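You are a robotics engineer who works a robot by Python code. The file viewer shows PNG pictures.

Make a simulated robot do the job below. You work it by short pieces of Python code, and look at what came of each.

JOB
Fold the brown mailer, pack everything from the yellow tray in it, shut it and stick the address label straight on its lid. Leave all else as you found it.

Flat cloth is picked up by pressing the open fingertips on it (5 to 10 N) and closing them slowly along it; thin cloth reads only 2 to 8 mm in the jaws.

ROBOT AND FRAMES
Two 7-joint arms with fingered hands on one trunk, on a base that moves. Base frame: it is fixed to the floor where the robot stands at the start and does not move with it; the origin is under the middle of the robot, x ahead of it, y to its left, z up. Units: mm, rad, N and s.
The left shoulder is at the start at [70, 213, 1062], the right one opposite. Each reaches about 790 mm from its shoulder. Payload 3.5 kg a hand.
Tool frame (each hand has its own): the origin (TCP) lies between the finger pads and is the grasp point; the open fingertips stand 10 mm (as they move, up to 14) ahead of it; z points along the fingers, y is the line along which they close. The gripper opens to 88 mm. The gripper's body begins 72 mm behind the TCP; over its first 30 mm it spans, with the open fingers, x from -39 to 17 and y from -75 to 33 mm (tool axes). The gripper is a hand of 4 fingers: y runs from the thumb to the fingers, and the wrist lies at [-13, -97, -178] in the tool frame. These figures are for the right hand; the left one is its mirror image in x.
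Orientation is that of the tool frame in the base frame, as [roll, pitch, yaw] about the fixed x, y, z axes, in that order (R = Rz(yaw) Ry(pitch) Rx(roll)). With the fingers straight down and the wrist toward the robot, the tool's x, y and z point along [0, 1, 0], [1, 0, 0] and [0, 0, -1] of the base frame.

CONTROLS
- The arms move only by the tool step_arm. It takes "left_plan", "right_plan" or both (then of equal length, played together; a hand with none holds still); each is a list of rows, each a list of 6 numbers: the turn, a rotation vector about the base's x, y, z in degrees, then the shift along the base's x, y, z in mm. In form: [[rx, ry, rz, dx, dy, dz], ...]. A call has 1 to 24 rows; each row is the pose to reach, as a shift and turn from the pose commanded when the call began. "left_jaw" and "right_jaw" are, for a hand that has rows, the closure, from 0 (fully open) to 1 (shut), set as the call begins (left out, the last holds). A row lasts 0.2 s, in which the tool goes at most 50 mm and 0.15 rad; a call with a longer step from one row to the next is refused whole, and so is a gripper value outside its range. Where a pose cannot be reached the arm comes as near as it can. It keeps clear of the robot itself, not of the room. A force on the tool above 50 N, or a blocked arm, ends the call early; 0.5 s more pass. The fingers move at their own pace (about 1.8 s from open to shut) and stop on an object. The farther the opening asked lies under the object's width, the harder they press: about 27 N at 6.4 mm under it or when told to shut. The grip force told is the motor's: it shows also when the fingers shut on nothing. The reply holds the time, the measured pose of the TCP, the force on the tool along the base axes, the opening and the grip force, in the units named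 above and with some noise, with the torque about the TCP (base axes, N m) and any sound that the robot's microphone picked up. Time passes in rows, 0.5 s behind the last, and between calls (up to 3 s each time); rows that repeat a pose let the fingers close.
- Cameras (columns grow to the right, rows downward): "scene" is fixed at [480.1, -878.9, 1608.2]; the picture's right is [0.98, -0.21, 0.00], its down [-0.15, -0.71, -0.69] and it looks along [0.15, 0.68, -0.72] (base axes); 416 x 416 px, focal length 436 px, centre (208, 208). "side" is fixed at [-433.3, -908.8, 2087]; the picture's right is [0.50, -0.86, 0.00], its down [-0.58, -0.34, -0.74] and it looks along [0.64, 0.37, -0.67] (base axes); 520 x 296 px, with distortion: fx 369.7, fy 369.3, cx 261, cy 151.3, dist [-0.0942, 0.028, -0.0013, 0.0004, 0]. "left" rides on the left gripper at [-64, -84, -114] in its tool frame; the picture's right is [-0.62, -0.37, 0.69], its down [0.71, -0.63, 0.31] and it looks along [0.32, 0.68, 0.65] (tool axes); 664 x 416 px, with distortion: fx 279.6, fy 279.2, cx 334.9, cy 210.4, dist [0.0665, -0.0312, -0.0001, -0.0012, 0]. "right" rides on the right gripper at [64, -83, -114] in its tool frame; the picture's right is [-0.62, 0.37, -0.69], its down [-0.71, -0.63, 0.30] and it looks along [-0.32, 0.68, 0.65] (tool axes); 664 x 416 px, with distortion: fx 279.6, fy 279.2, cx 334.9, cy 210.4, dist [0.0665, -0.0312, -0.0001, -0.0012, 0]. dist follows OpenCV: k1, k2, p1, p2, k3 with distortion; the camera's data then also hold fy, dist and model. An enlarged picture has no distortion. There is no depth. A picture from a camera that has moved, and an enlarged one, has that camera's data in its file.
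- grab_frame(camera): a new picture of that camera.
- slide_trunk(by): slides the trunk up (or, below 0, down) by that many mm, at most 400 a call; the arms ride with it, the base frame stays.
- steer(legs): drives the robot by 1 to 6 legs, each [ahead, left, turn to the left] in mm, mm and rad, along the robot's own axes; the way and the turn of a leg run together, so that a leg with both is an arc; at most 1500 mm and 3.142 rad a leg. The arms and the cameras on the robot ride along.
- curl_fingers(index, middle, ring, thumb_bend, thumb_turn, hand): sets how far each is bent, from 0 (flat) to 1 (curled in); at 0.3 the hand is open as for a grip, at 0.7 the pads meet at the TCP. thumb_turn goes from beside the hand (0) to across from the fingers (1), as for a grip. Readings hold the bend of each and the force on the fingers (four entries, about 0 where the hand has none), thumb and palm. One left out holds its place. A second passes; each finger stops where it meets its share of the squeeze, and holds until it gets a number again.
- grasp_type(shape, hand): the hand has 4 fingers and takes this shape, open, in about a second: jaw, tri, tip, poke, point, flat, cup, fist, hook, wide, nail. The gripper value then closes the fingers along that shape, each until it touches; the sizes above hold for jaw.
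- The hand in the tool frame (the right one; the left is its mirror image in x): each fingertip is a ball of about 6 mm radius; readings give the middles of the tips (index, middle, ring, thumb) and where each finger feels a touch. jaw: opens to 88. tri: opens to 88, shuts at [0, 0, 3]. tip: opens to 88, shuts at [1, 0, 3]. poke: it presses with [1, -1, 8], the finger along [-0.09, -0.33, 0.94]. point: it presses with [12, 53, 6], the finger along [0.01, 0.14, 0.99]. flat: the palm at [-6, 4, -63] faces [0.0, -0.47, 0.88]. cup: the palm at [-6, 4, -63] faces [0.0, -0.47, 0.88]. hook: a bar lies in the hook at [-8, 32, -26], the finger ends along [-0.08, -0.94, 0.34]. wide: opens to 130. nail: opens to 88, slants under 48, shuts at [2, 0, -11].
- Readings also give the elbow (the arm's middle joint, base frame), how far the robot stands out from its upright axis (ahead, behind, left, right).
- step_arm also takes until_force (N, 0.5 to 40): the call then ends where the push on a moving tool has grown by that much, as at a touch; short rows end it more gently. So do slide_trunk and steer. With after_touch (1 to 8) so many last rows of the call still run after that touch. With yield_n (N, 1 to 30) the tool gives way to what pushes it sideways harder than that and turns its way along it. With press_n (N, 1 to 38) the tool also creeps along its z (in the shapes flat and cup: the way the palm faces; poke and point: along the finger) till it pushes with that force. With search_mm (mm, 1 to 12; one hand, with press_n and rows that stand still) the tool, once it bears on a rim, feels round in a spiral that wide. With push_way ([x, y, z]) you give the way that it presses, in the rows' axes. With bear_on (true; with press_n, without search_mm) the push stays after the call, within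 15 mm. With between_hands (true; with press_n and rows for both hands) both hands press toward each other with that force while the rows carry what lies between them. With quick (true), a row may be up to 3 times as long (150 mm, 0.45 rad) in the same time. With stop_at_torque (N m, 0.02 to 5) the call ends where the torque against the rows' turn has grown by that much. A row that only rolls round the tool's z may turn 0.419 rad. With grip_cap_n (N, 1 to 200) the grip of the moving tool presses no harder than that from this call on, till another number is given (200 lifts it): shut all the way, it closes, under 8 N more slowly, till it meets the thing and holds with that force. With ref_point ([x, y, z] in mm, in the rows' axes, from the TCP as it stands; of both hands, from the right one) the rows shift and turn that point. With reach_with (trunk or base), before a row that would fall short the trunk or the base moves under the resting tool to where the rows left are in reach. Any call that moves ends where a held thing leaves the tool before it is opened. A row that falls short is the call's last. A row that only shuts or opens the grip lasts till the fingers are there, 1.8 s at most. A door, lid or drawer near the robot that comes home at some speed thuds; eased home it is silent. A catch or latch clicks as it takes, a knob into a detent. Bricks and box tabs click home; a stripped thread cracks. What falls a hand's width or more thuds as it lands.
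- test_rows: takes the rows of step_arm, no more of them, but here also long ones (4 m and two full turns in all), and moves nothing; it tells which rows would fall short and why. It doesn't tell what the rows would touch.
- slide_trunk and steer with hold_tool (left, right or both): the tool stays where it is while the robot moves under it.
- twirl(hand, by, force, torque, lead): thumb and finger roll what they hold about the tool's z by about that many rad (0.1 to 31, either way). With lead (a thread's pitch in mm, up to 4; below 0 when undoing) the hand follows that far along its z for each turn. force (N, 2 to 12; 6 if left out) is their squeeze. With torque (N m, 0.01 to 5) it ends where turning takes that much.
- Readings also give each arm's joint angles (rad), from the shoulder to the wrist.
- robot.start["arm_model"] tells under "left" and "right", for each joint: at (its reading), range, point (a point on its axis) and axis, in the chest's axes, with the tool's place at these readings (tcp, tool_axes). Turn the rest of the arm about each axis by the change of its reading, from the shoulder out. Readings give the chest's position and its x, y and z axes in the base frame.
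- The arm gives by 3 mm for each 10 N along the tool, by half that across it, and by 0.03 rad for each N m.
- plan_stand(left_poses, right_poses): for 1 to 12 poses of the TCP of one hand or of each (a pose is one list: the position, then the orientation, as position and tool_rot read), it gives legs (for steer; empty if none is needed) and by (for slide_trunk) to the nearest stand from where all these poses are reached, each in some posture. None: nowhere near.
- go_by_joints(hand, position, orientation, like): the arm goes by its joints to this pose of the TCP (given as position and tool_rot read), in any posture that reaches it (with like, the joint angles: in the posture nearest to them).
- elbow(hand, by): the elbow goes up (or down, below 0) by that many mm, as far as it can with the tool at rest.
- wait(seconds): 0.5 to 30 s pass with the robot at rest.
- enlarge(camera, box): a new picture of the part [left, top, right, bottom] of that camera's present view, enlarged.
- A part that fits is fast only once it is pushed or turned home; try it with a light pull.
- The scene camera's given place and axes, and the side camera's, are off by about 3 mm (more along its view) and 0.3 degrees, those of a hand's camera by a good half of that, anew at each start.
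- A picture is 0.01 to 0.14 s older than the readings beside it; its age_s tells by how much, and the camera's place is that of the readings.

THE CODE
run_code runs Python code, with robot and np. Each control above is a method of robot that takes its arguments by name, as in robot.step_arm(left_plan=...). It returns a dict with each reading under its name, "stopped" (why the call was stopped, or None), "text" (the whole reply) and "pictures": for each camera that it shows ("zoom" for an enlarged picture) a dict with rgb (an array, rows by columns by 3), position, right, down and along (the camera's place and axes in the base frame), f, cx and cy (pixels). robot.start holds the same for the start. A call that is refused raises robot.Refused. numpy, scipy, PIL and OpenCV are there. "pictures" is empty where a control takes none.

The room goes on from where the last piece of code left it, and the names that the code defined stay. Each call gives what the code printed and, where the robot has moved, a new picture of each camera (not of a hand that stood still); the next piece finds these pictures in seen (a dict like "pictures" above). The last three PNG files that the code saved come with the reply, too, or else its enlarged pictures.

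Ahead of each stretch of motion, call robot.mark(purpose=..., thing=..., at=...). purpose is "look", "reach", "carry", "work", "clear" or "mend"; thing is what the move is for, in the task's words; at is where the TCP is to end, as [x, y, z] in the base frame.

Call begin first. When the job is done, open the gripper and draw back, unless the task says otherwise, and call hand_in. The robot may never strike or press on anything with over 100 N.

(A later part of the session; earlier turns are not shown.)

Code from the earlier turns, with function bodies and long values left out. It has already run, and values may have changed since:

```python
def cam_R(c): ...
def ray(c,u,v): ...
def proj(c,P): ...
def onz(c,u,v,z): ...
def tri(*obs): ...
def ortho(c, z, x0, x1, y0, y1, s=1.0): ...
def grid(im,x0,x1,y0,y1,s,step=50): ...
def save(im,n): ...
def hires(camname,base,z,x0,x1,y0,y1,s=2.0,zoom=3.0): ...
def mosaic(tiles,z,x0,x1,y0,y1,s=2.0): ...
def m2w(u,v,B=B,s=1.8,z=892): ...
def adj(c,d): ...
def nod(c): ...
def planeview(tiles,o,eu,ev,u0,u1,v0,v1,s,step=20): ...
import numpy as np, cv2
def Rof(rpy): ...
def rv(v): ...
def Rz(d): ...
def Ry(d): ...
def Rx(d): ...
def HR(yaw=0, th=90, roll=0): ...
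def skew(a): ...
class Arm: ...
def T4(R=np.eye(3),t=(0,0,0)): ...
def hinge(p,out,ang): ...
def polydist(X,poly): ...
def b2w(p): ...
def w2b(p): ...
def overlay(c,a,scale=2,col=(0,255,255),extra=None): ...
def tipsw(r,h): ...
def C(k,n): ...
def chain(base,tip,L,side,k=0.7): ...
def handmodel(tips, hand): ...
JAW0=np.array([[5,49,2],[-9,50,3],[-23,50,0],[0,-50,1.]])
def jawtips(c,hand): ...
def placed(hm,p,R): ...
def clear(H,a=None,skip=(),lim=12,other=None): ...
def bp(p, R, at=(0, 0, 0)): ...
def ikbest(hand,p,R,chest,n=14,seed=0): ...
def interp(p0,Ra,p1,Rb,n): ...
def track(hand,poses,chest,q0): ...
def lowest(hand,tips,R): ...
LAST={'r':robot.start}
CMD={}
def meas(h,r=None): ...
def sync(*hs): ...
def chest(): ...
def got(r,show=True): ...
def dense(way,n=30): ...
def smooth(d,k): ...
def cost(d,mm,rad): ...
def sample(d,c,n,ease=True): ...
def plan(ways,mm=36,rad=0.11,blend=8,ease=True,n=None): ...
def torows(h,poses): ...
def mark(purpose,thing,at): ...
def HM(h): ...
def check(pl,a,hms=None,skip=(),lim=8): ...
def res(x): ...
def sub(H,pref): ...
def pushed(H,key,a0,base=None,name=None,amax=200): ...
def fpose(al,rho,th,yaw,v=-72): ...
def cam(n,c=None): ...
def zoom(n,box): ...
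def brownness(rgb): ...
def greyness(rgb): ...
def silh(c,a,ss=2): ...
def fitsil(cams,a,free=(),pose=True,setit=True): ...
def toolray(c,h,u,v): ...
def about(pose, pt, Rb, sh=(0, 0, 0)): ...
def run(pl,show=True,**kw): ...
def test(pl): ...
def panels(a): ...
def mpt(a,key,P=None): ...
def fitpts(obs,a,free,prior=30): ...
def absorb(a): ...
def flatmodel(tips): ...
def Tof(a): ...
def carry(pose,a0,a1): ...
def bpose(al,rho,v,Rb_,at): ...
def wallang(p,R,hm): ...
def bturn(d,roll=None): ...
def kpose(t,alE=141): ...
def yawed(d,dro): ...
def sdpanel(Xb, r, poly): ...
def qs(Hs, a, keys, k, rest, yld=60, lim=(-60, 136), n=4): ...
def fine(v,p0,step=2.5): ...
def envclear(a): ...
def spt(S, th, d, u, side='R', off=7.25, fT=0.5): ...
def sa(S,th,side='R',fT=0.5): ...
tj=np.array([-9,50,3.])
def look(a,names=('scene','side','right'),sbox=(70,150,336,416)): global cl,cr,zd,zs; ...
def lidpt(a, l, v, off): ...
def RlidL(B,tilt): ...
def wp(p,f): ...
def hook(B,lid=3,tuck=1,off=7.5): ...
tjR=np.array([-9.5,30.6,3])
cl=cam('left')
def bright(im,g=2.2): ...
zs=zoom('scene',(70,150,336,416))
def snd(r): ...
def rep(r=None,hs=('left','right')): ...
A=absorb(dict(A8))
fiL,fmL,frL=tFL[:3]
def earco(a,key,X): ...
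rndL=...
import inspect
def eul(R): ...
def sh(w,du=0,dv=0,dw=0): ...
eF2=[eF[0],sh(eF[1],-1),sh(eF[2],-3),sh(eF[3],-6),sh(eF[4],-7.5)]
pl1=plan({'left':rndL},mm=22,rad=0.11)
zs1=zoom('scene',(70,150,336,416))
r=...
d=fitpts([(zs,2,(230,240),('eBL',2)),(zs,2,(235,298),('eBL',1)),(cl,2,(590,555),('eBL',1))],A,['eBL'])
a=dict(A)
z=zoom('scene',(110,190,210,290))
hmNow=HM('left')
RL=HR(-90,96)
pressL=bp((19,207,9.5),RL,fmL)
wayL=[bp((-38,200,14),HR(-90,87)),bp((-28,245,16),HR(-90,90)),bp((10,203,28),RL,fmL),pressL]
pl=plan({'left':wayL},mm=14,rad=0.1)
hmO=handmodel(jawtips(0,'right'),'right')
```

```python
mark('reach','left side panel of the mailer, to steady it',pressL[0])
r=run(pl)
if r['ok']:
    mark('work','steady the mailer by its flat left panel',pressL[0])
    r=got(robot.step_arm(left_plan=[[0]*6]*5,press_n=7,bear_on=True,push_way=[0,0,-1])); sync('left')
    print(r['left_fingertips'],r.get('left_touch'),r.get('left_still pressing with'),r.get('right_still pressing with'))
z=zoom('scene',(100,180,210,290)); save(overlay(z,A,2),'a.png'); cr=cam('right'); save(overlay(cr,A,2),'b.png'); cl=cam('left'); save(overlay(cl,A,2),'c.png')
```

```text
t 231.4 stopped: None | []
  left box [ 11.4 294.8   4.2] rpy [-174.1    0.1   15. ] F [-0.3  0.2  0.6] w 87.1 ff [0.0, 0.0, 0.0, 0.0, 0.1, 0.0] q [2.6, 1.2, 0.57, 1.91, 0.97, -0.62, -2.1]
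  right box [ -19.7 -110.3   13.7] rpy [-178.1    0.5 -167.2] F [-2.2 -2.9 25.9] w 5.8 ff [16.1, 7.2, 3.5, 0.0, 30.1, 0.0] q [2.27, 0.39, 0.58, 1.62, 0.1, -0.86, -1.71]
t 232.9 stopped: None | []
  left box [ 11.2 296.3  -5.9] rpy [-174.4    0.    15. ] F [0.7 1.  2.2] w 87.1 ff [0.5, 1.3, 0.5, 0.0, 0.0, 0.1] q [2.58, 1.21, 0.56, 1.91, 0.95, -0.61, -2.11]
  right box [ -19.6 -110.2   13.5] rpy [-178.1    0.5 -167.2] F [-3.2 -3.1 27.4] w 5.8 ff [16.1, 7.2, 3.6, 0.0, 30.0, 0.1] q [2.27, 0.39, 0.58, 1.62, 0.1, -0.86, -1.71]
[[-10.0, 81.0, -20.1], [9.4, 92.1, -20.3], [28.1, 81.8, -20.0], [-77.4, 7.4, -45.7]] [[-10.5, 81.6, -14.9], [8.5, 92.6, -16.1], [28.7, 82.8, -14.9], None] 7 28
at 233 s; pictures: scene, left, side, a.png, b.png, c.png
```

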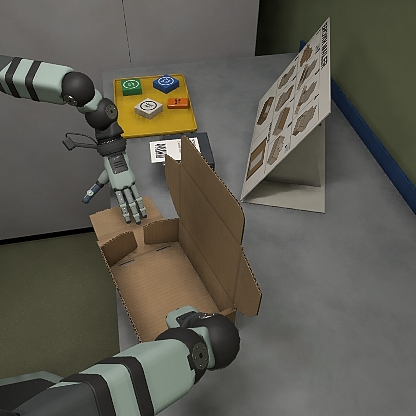

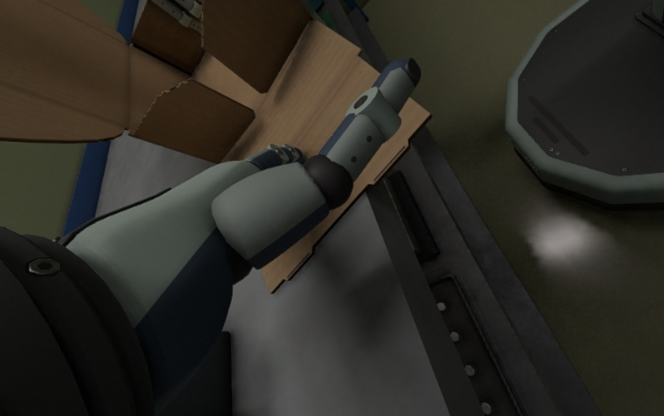

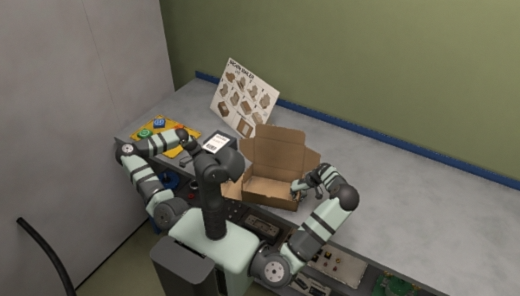

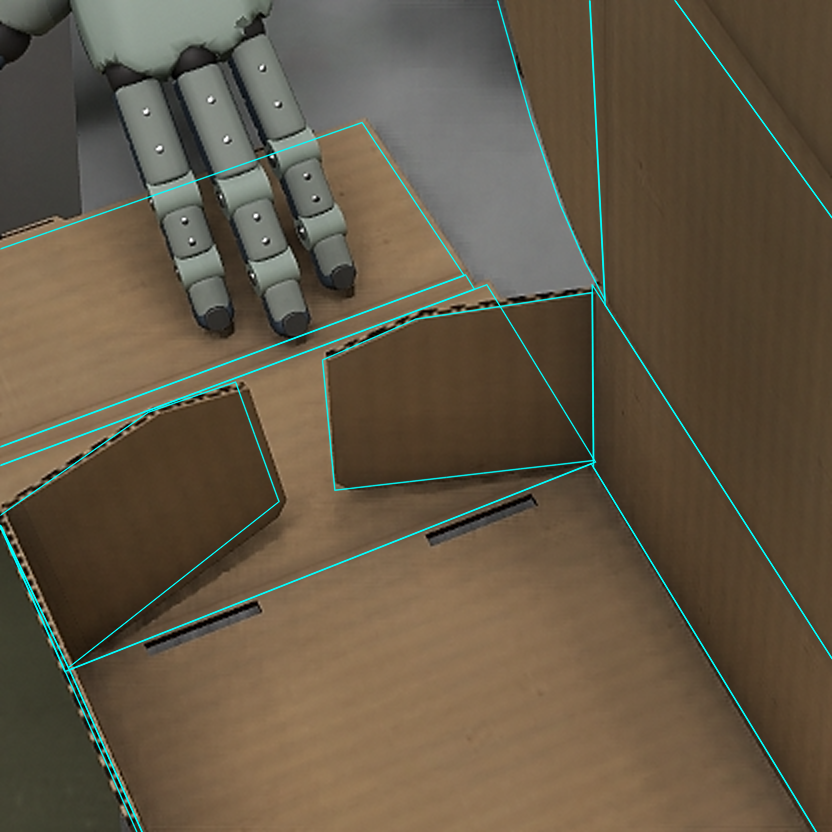

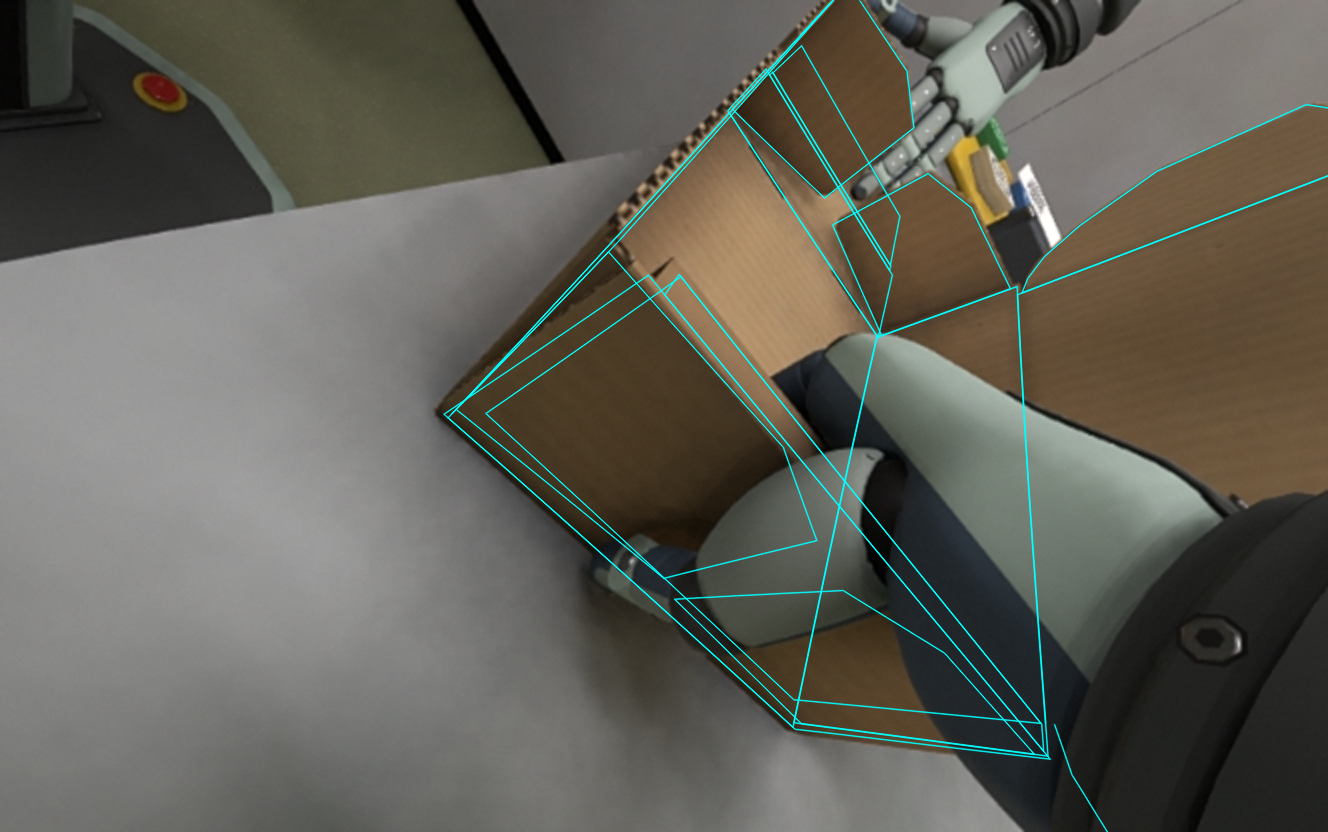

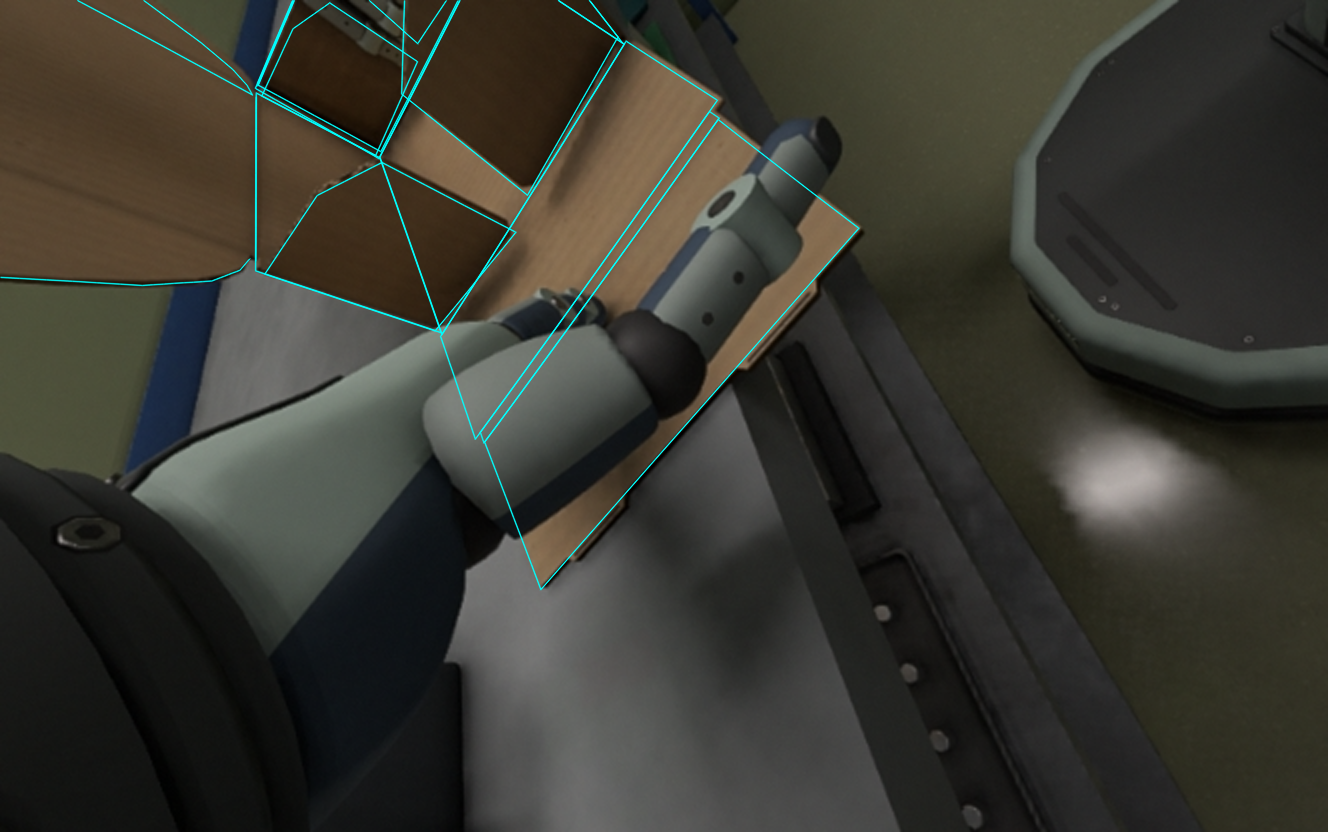

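```python
A.update(F=85.5)
sync('right')
p0,R0r=CMD['right']
Rt=HR(90,98)
wayR=[(p0+[0,0,12],R0r),(p0+[0,0,80],R0r),bp((-8,20,100),HR(90,94),JAW0[1]),bp((-0.8,150,92),Rt,JAW0[1]),bp((-0.8,162,50),Rt,JAW0[1]),bp((-0.8,160,22),Rt,JAW0[1])]
plR=plan({'right':wayR},mm=24,rad=0.1,blend=8)
check(plR,A,hms={'right':hmO},lim=8); print(test(plR))
sweep=[bp((-0.8,110,17),Rt,JAW0[1]),bp((-0.8,101,10),Rt,JAW0[1])]
for w in sweep: print(clear(placed(hmO,*w),dict(A,SL=90,TL=18,IL=18),(),15))
for w in (wayR[-1],sweep[-1]): print([w2b(w[0]+w[1]@t).round(1) for t in JAW0])
```

```text
right 15 rows; ik err 0.0 margin 0.29 q end [ 2.2 -0.1  0.9  1.4  0.3 -0.8 -1.4]
test: every row is in reach
True
{'base': ('middle3', 11.0), 'eBL': ('ring2', 14.3), 'SL': ('ring2', -2.8), 'TL': ('ring1', 6.7), 'IL': ('palm', -4.6), 'table': ('middle3', 13.5)}
{'base': ('middle3', 4.0), 'SL': ('ring2', 6.2), 'IL': ('palm', 6.8), 'table': ('middle3', 6.5)}
[array([-14.8, 159.1,  23.1]), array([ -0.8, 160. ,  22. ]), array([ 13.2, 160.4,  25. ]), array([-9.8, 61.3, 37.9])]
[array([-14.8, 100.1,  11.1]), array([ -0.8, 101. ,  10. ]), array([ 13.2, 101.4,  13. ]), array([-9.8,  2.3, 25.9])]
at 233 s; pictures: scene, side
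```

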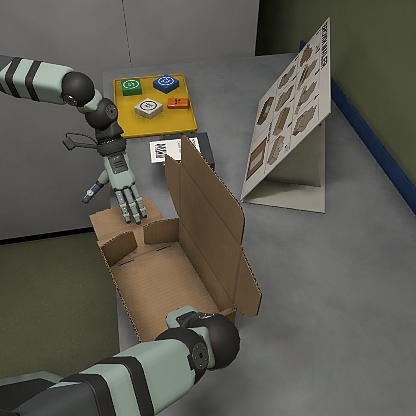

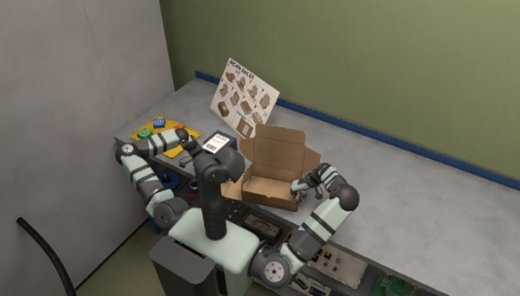

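```python
mark('clear','right side wall of the mailer',p0+[0,0,80])
r=got(robot.step_arm(right_plan=[[0,0,0,0,0,z] for z in (7,8,9,20,42,68,88)],right_jaw=0.0)); sync('right')
print(r.get('left_still pressing with'))
plR=plan({'right':wayR[2:]},mm=24,rad=0.1,blend=8)
if w2b(CMD['right'][0])[2]>88 and test(plR):
    mark('reach','ends of the two left ears',wayR[-1][0])
    r=run(plR)
print(r['right_fingertips'],[w2b(t).round(1) for t in tipsw('right')])
z=zoom('scene',(100,180,210,290)); save(overlay(z,A,2),'a.png'); cr=cam('right'); save(overlay(cr,A,2),'b.png'); cl=cam('left'); save(overlay(cl,A,2),'c.png')
```

```text
t 235.8 stopped: None | []
  left box [ 11.4 293.4  -5.1] rpy [-175.6   -0.3   15.1] F [-0.5 -1.8  8.2] w 87.4 ff [0.0, 8.6, 0.0, 0.0, 0.0, 0.0] q [2.59, 1.23, 0.56, 1.92, 0.94, -0.61, -2.11]
  right box [ -20.9 -113.8   85.1] rpy [-178.    -0.3 -167.5] F [-0.1  0.9 -1. ] w 88.3 ff [0.0, 0.0, 0.1, 0.1, 0.0, 0.0] q [2.4, 0.4, 0.62, 1.58, 0.12, -1.02, -1.62]
7
Traceback (most recent call last):
  File "code156", line 8, in <module>
    print(r['right_fingertips'],[w2b(t).round(1) for t in tipsw('right')])
                                                          ~~~~~^^^^^^^^^
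TypeError: tipsw() missing 1 required positional argument: 'h'
at 236 s; pictures: scene, right, side
```

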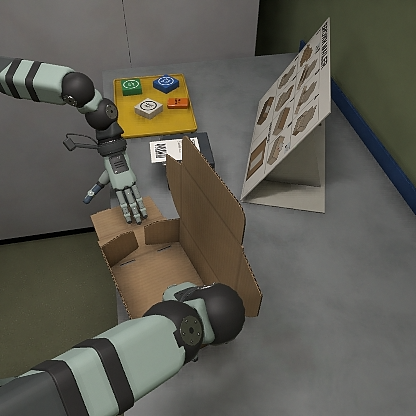

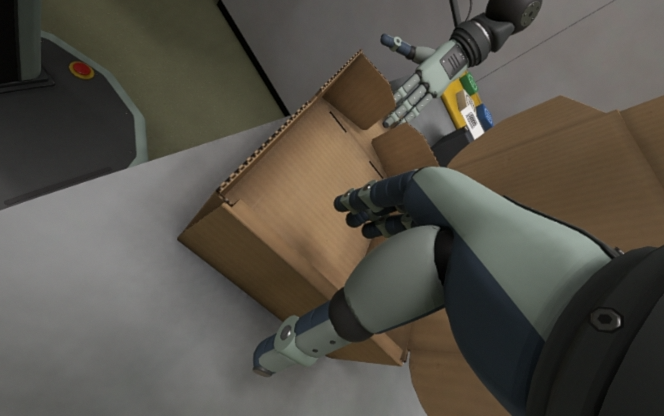

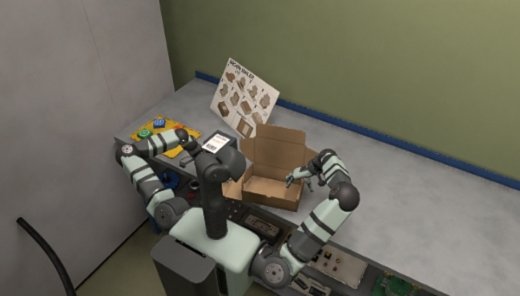

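```python
z=zoom('scene',(100,180,210,290)); save(overlay(z,A,2),'a.png'); cr=cam('right'); save(overlay(cr,A,2),'b.png'); cl=cam('left'); save(overlay(cl,A,2),'c.png')
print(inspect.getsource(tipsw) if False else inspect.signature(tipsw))
hmO=HM('right')
p0,R0r=CMD['right']
Rt=HR(90,96)
wayR=[(p0+[0,6,18],R0r),bp((-8,20,104),HR(90,94),JAW0[1]),bp((-0.8,150,92),Rt,JAW0[1]),bp((-0.8,163,50),Rt,JAW0[1]),bp((-0.8,162,22),Rt,JAW0[1])]
plR=plan({'right':wayR},mm=24,rad=0.1,blend=8)
check(plR,A,hms={'right':hmO},lim=10)
```

```text
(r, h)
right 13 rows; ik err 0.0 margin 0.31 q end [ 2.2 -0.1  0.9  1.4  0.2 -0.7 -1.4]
at 236 s; pictures: a.png, b.png, c.png
```

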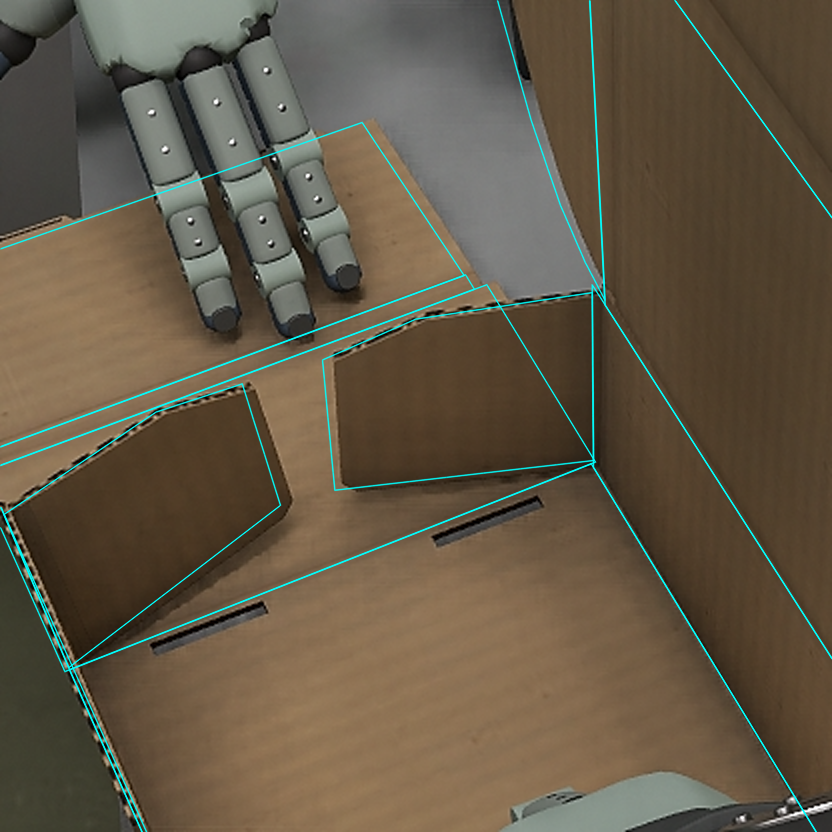

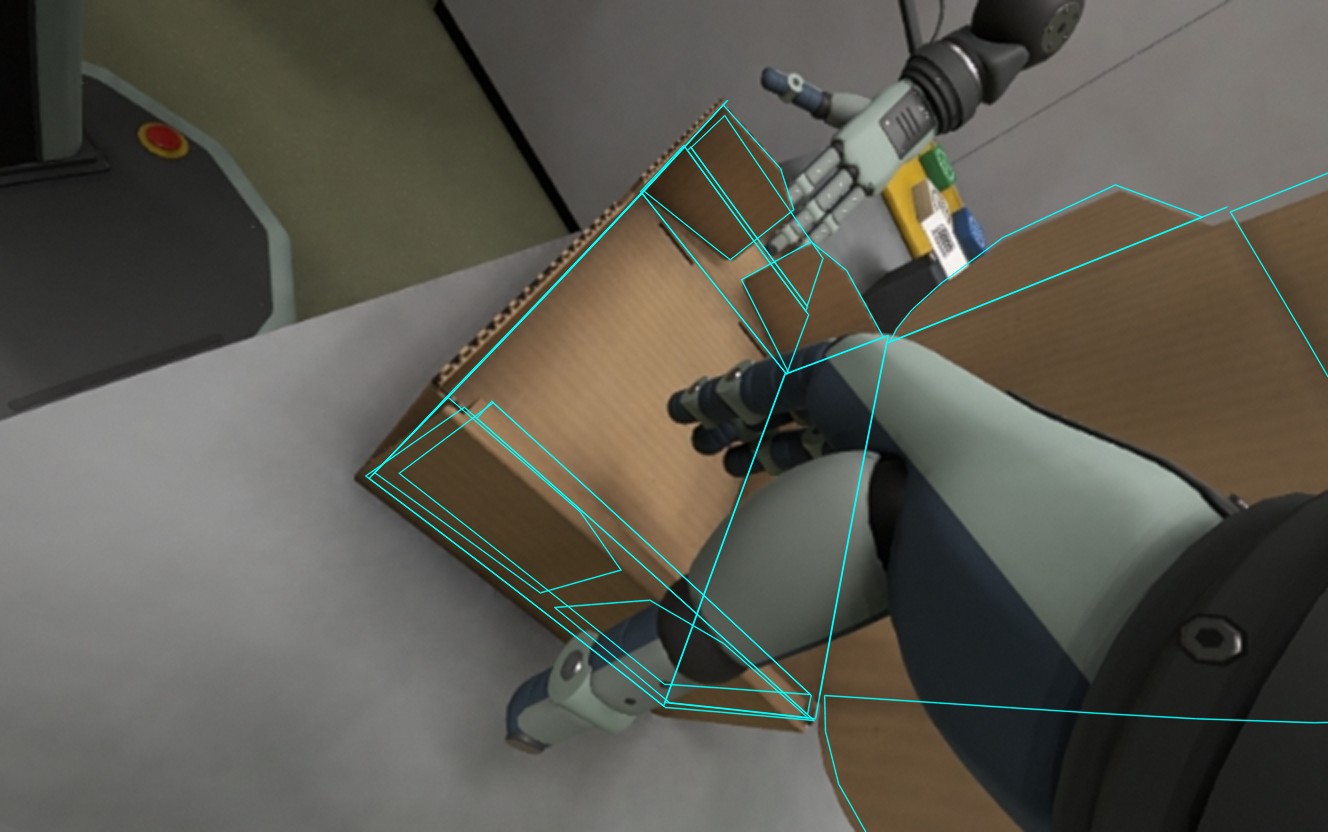

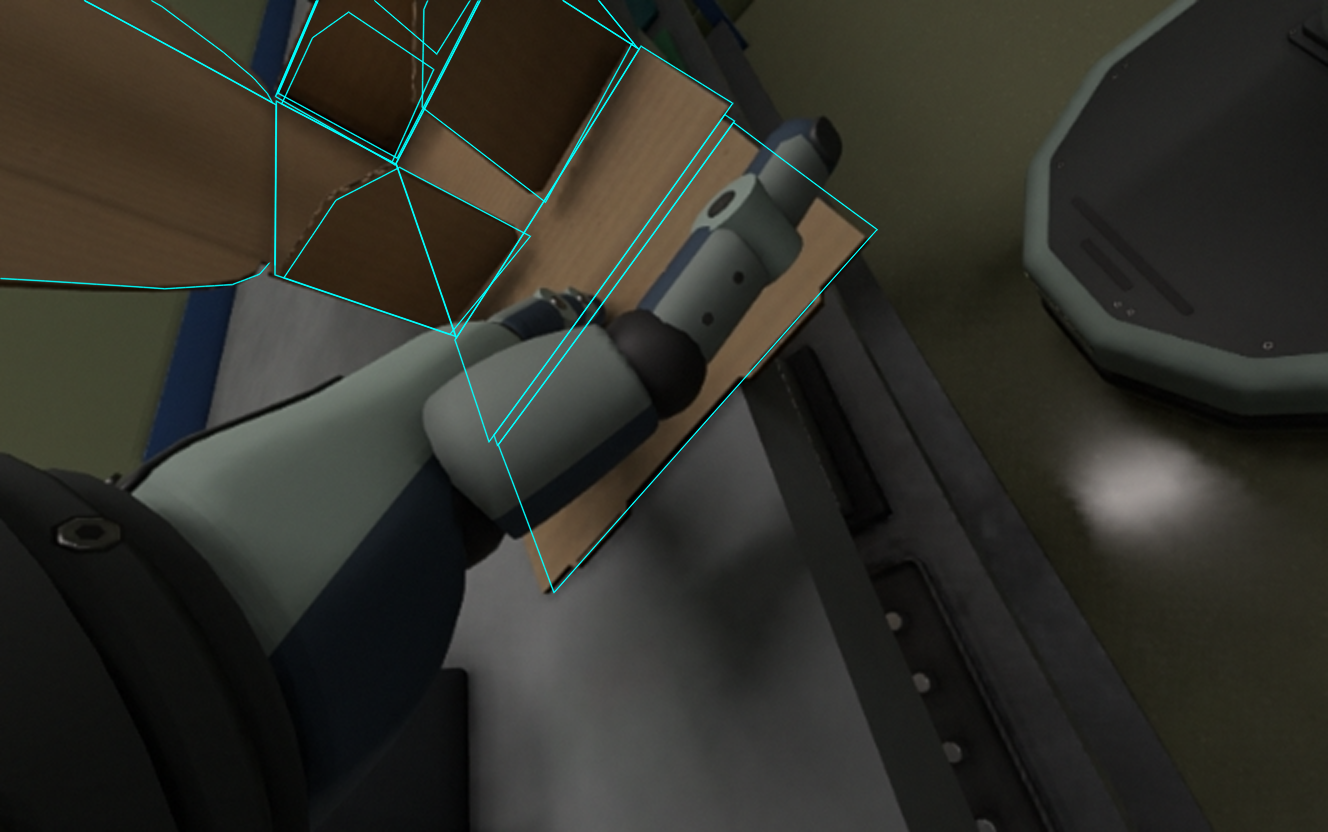

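```python
d=fitpts([(z,2,(487,522),'LB'),(z,2,(209,628),'LF'),(z,2,(372,119),('IL',2)),(cr,2,(357,477),('base',0))],A,['tu','tv','rz'])
A=absorb(d)
wayR=[(p0+[0,6,18],R0r),bp((-8,20,104),HR(90,94),JAW0[1]),bp((-0.8,150,92),Rt,JAW0[1]),bp((-0.8,163,50),Rt,JAW0[1]),bp((-0.8,162,24),Rt,JAW0[1])]
plR=plan({'right':wayR},mm=24,rad=0.1,blend=8)
if test(plR):
    mark('reach','ends of the two left ears',wayR[-1][0])
    r=run(plR)
print(r['right_fingertips'],w2b(tipsw(r,'right')).round(1))
z=zoom('scene',(100,180,210,290)); save(overlay(z,A,2),'a.png'); cr=cam('right'); save(overlay(cr,A,2),'b.png'); cl=cam('left'); save(overlay(cl,A,2),'c.png')
```

```text
{'tu': -0.3, 'tv': -1.3, 'rz': -0.7}
res mm [0.4, 0.8, 1.4, 2.2]
BOX {'c': array([ 507. , -424.6,  881. ]), 'yaw': np.float64(14.568723910351814)}
test: every row is in reach
t 238.9 stopped: None | []
  left box [  9.4 294.7  -4.3] rpy [-175.5   -0.3   15. ] F [-0.3 -1.1  7. ] w 87.4 ff [0.0, 7.4, 0.0, 0.0, 0.0, 0.0] q [2.58, 1.23, 0.56, 1.92, 0.94, -0.61, -2.11]
  right box [-11.3 114.3  31.1] rpy [-174.1   -0.1 -165.4] F [-1.  -0.5 -0.3] w 88.3 ff [0.0, 0.0, 0.0, 0.0, 0.1, 0.0] q [2.22, -0.1, 0.89, 1.43, 0.16, -0.74, -1.32]
[[4.8, 49.0, 2.5], [-10.6, 50.1, 3.3], [-23.6, 51.2, 0.7], [0.1, -49.9, 1.2]] [[-16.1 162.7  23.6]
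 [ -0.7 163.8  22.7]
 [ 12.3 165.1  25.1]
 [-11.3  64.5  35. ]]
at 239 s; pictures: scene, right, side, a.png, b.png, c.png
```

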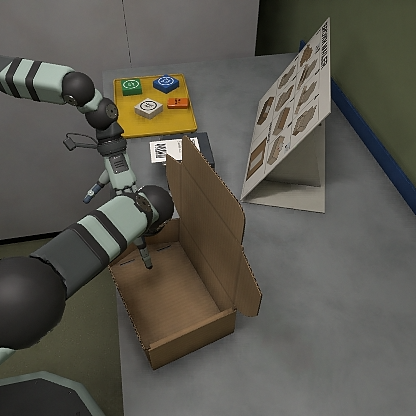

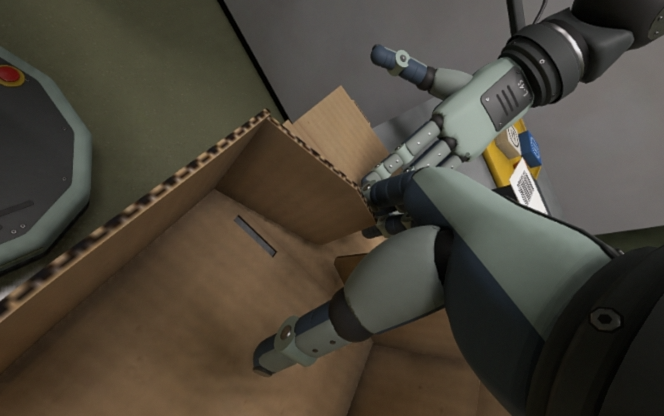

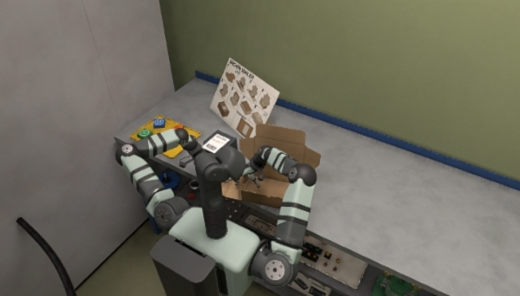

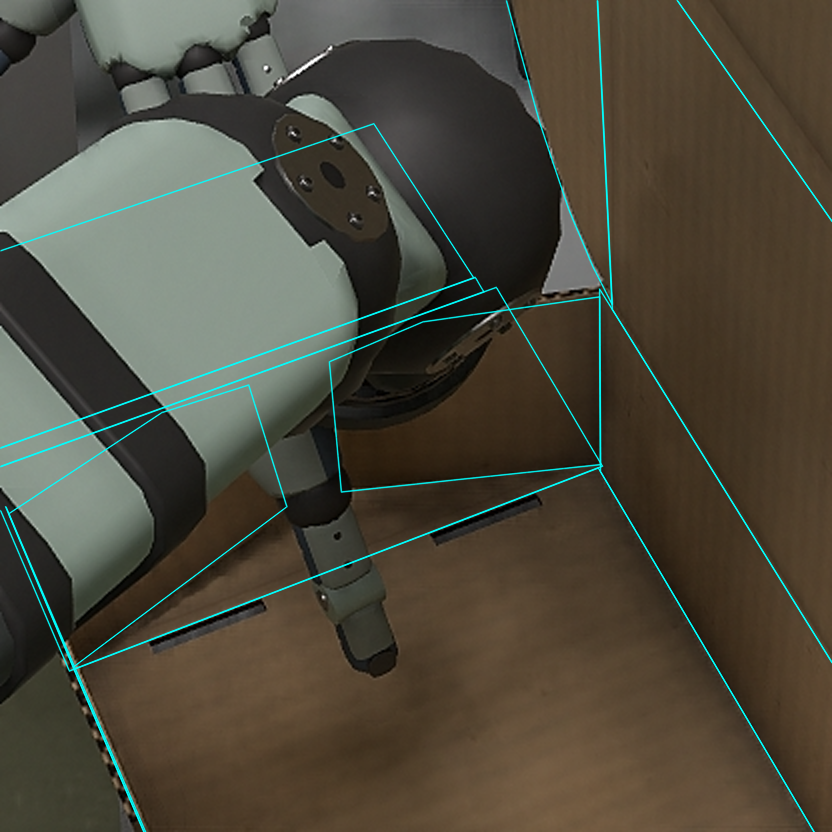

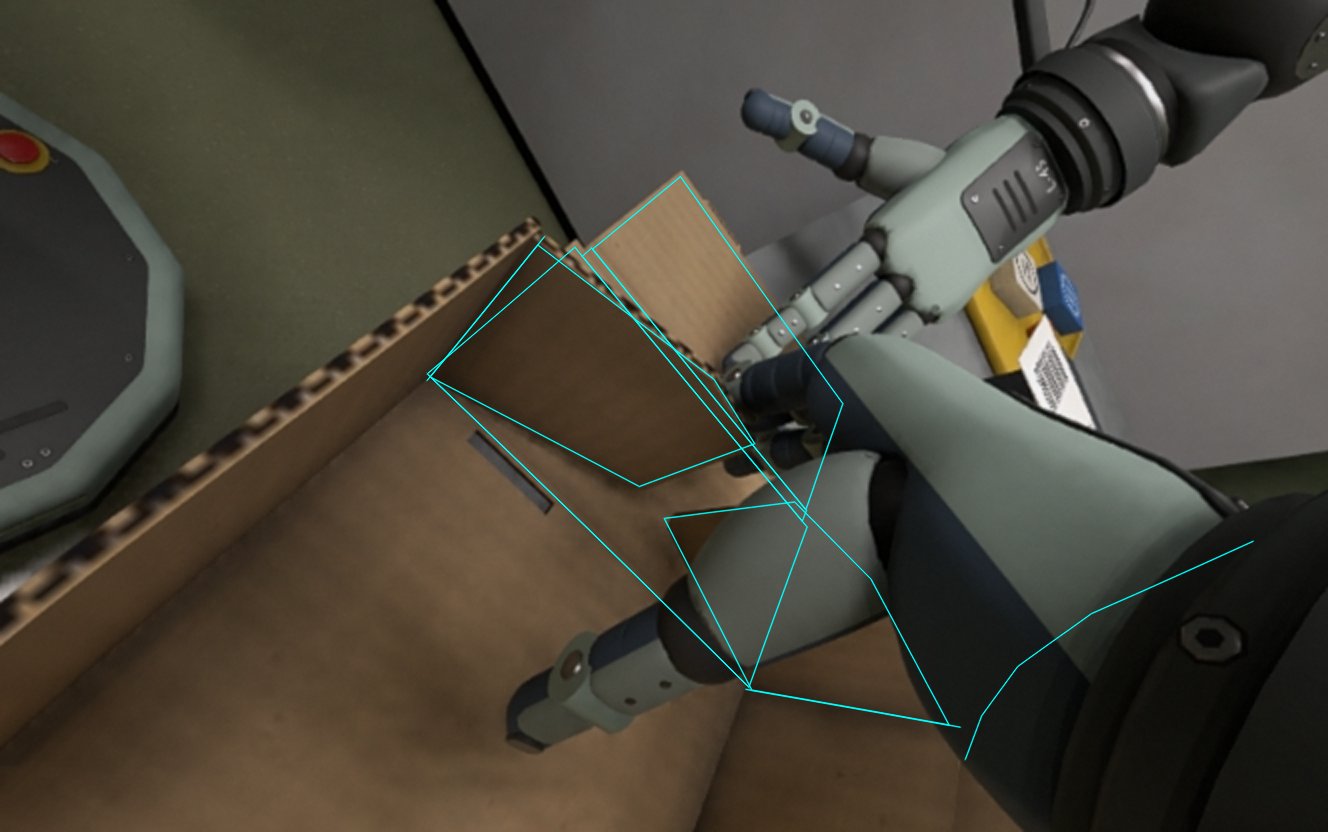

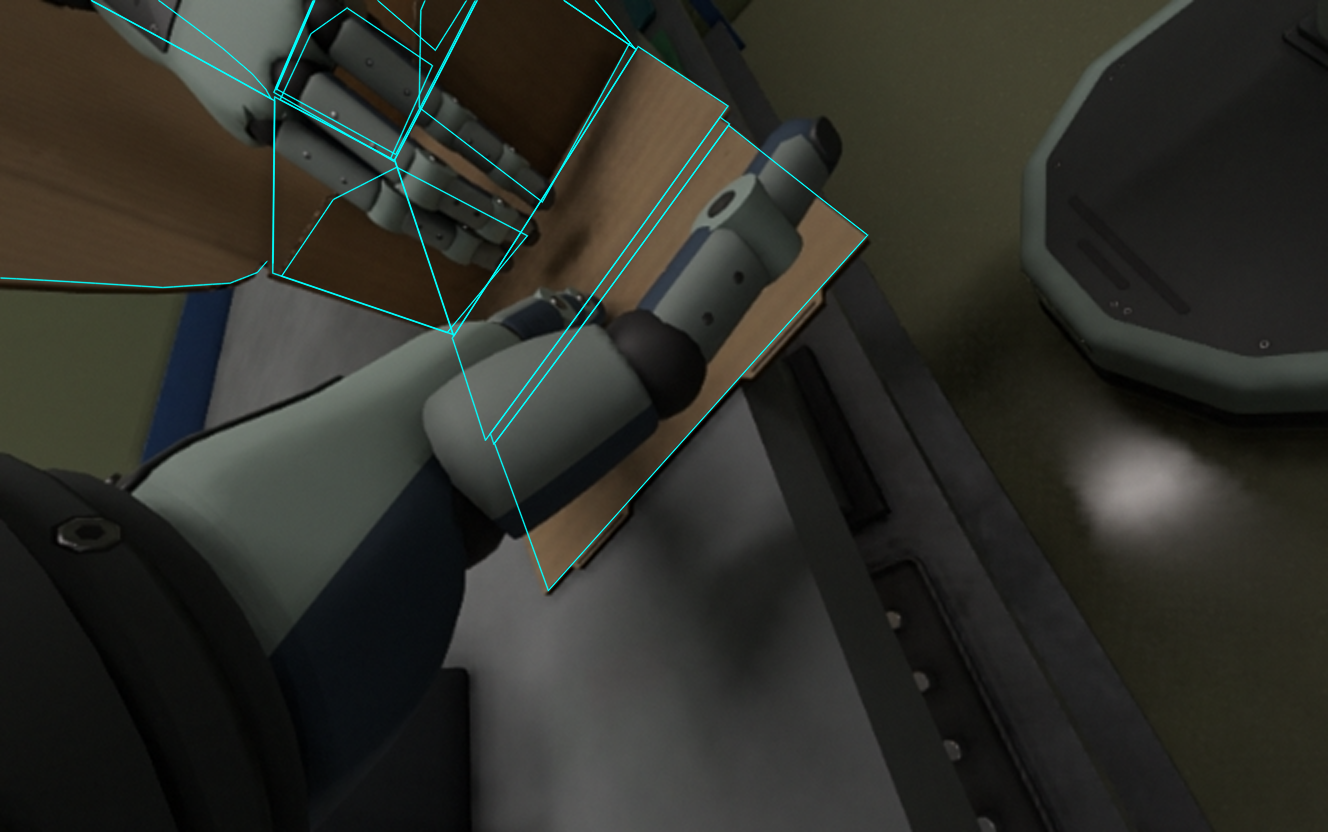

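```python
sweep=[bp((0.4,135,19),Rt,JAW0[1]),bp((0.4,108,16),Rt,JAW0[1]),bp((0.4,101.5,11),Rt,JAW0[1])]
pl=plan({'right':sweep},mm=11,rad=0.1,blend=8)
mark('work','hold the left ears in',sweep[-1][0])
r=run(pl)
if r['ok']:
    r=got(robot.step_arm(right_plan=[[0]*6]*5,press_n=16,bear_on=True,push_way=[0,0,-1])); sync('right')
print(r['right_fingertips'],w2b(tipsw(r,'right')).round(1),r.get('right_touch'))
A.update(eBL=108,eFL=108)
z=zoom('scene',(100,180,210,290)); save(overlay(z,A,2),'a.png'); cr=cam('right'); save(overlay(cr,A,2),'b.png'); cl=cam('left'); save(overlay(cl,A,2),'c.png')
```

```text
t 240.6 stopped: None | []
  left box [  7.8 295.4  -7.9] rpy [-174.6   -0.1   15. ] F [0.7 0.1 5.4] w 87.5 ff [2.7, 2.5, 0.0, 0.0, 0.0, 0.1] q [2.58, 1.22, 0.56, 1.92, 0.94, -0.6, -2.11]
  right box [-9.7 52.5 19.5] rpy [-174.1   -0.1 -165.5] F [-0.2  0.3  0.7] w 88.4 ff [0.4, 0.0, 0.6, 0.1, 0.1, 0.1] q [2.23, 0.02, 0.8, 1.53, 0.12, -0.74, -1.41]
t 242.1 stopped: None | []
  left box [  8.3 293.9  -7.9] rpy [-175.4   -0.1   15.1] F [ 1.8 -1.4  6.8] w 87.0 ff [3.7, 0.1, 3.0, 0.0, 0.1, 0.0] q [2.57, 1.23, 0.56, 1.92, 0.94, -0.61, -2.12]
  right box [-8.6 52.7 14.5] rpy [-175.6    0.5 -165.5] F [-0.6 -2.5 15.9] w 87.3 ff [0.4, 15.4, 0.5, 0.0, 0.0, 0.0] q [2.22, 0.03, 0.79, 1.53, 0.1, -0.72, -1.42]
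[[4.8, 49.0, 2.5], [-9.7, 49.0, 3.2], [-23.0, 49.7, 0.3], [0.1, -49.9, 1.2]] [[-13.3 101.4   8.2]
 [  1.2 101.3   7.6]
 [ 14.5 102.2  10.6]
 [ -8.7   2.9  17.1]] [[11.7, 22.9, -51.0], [-6.6, 50.6, 9.2], [-28.8, 28.8, -51.7], None]
at 242 s; pictures: scene, right, left, side, a.png, b.png, c.png
```

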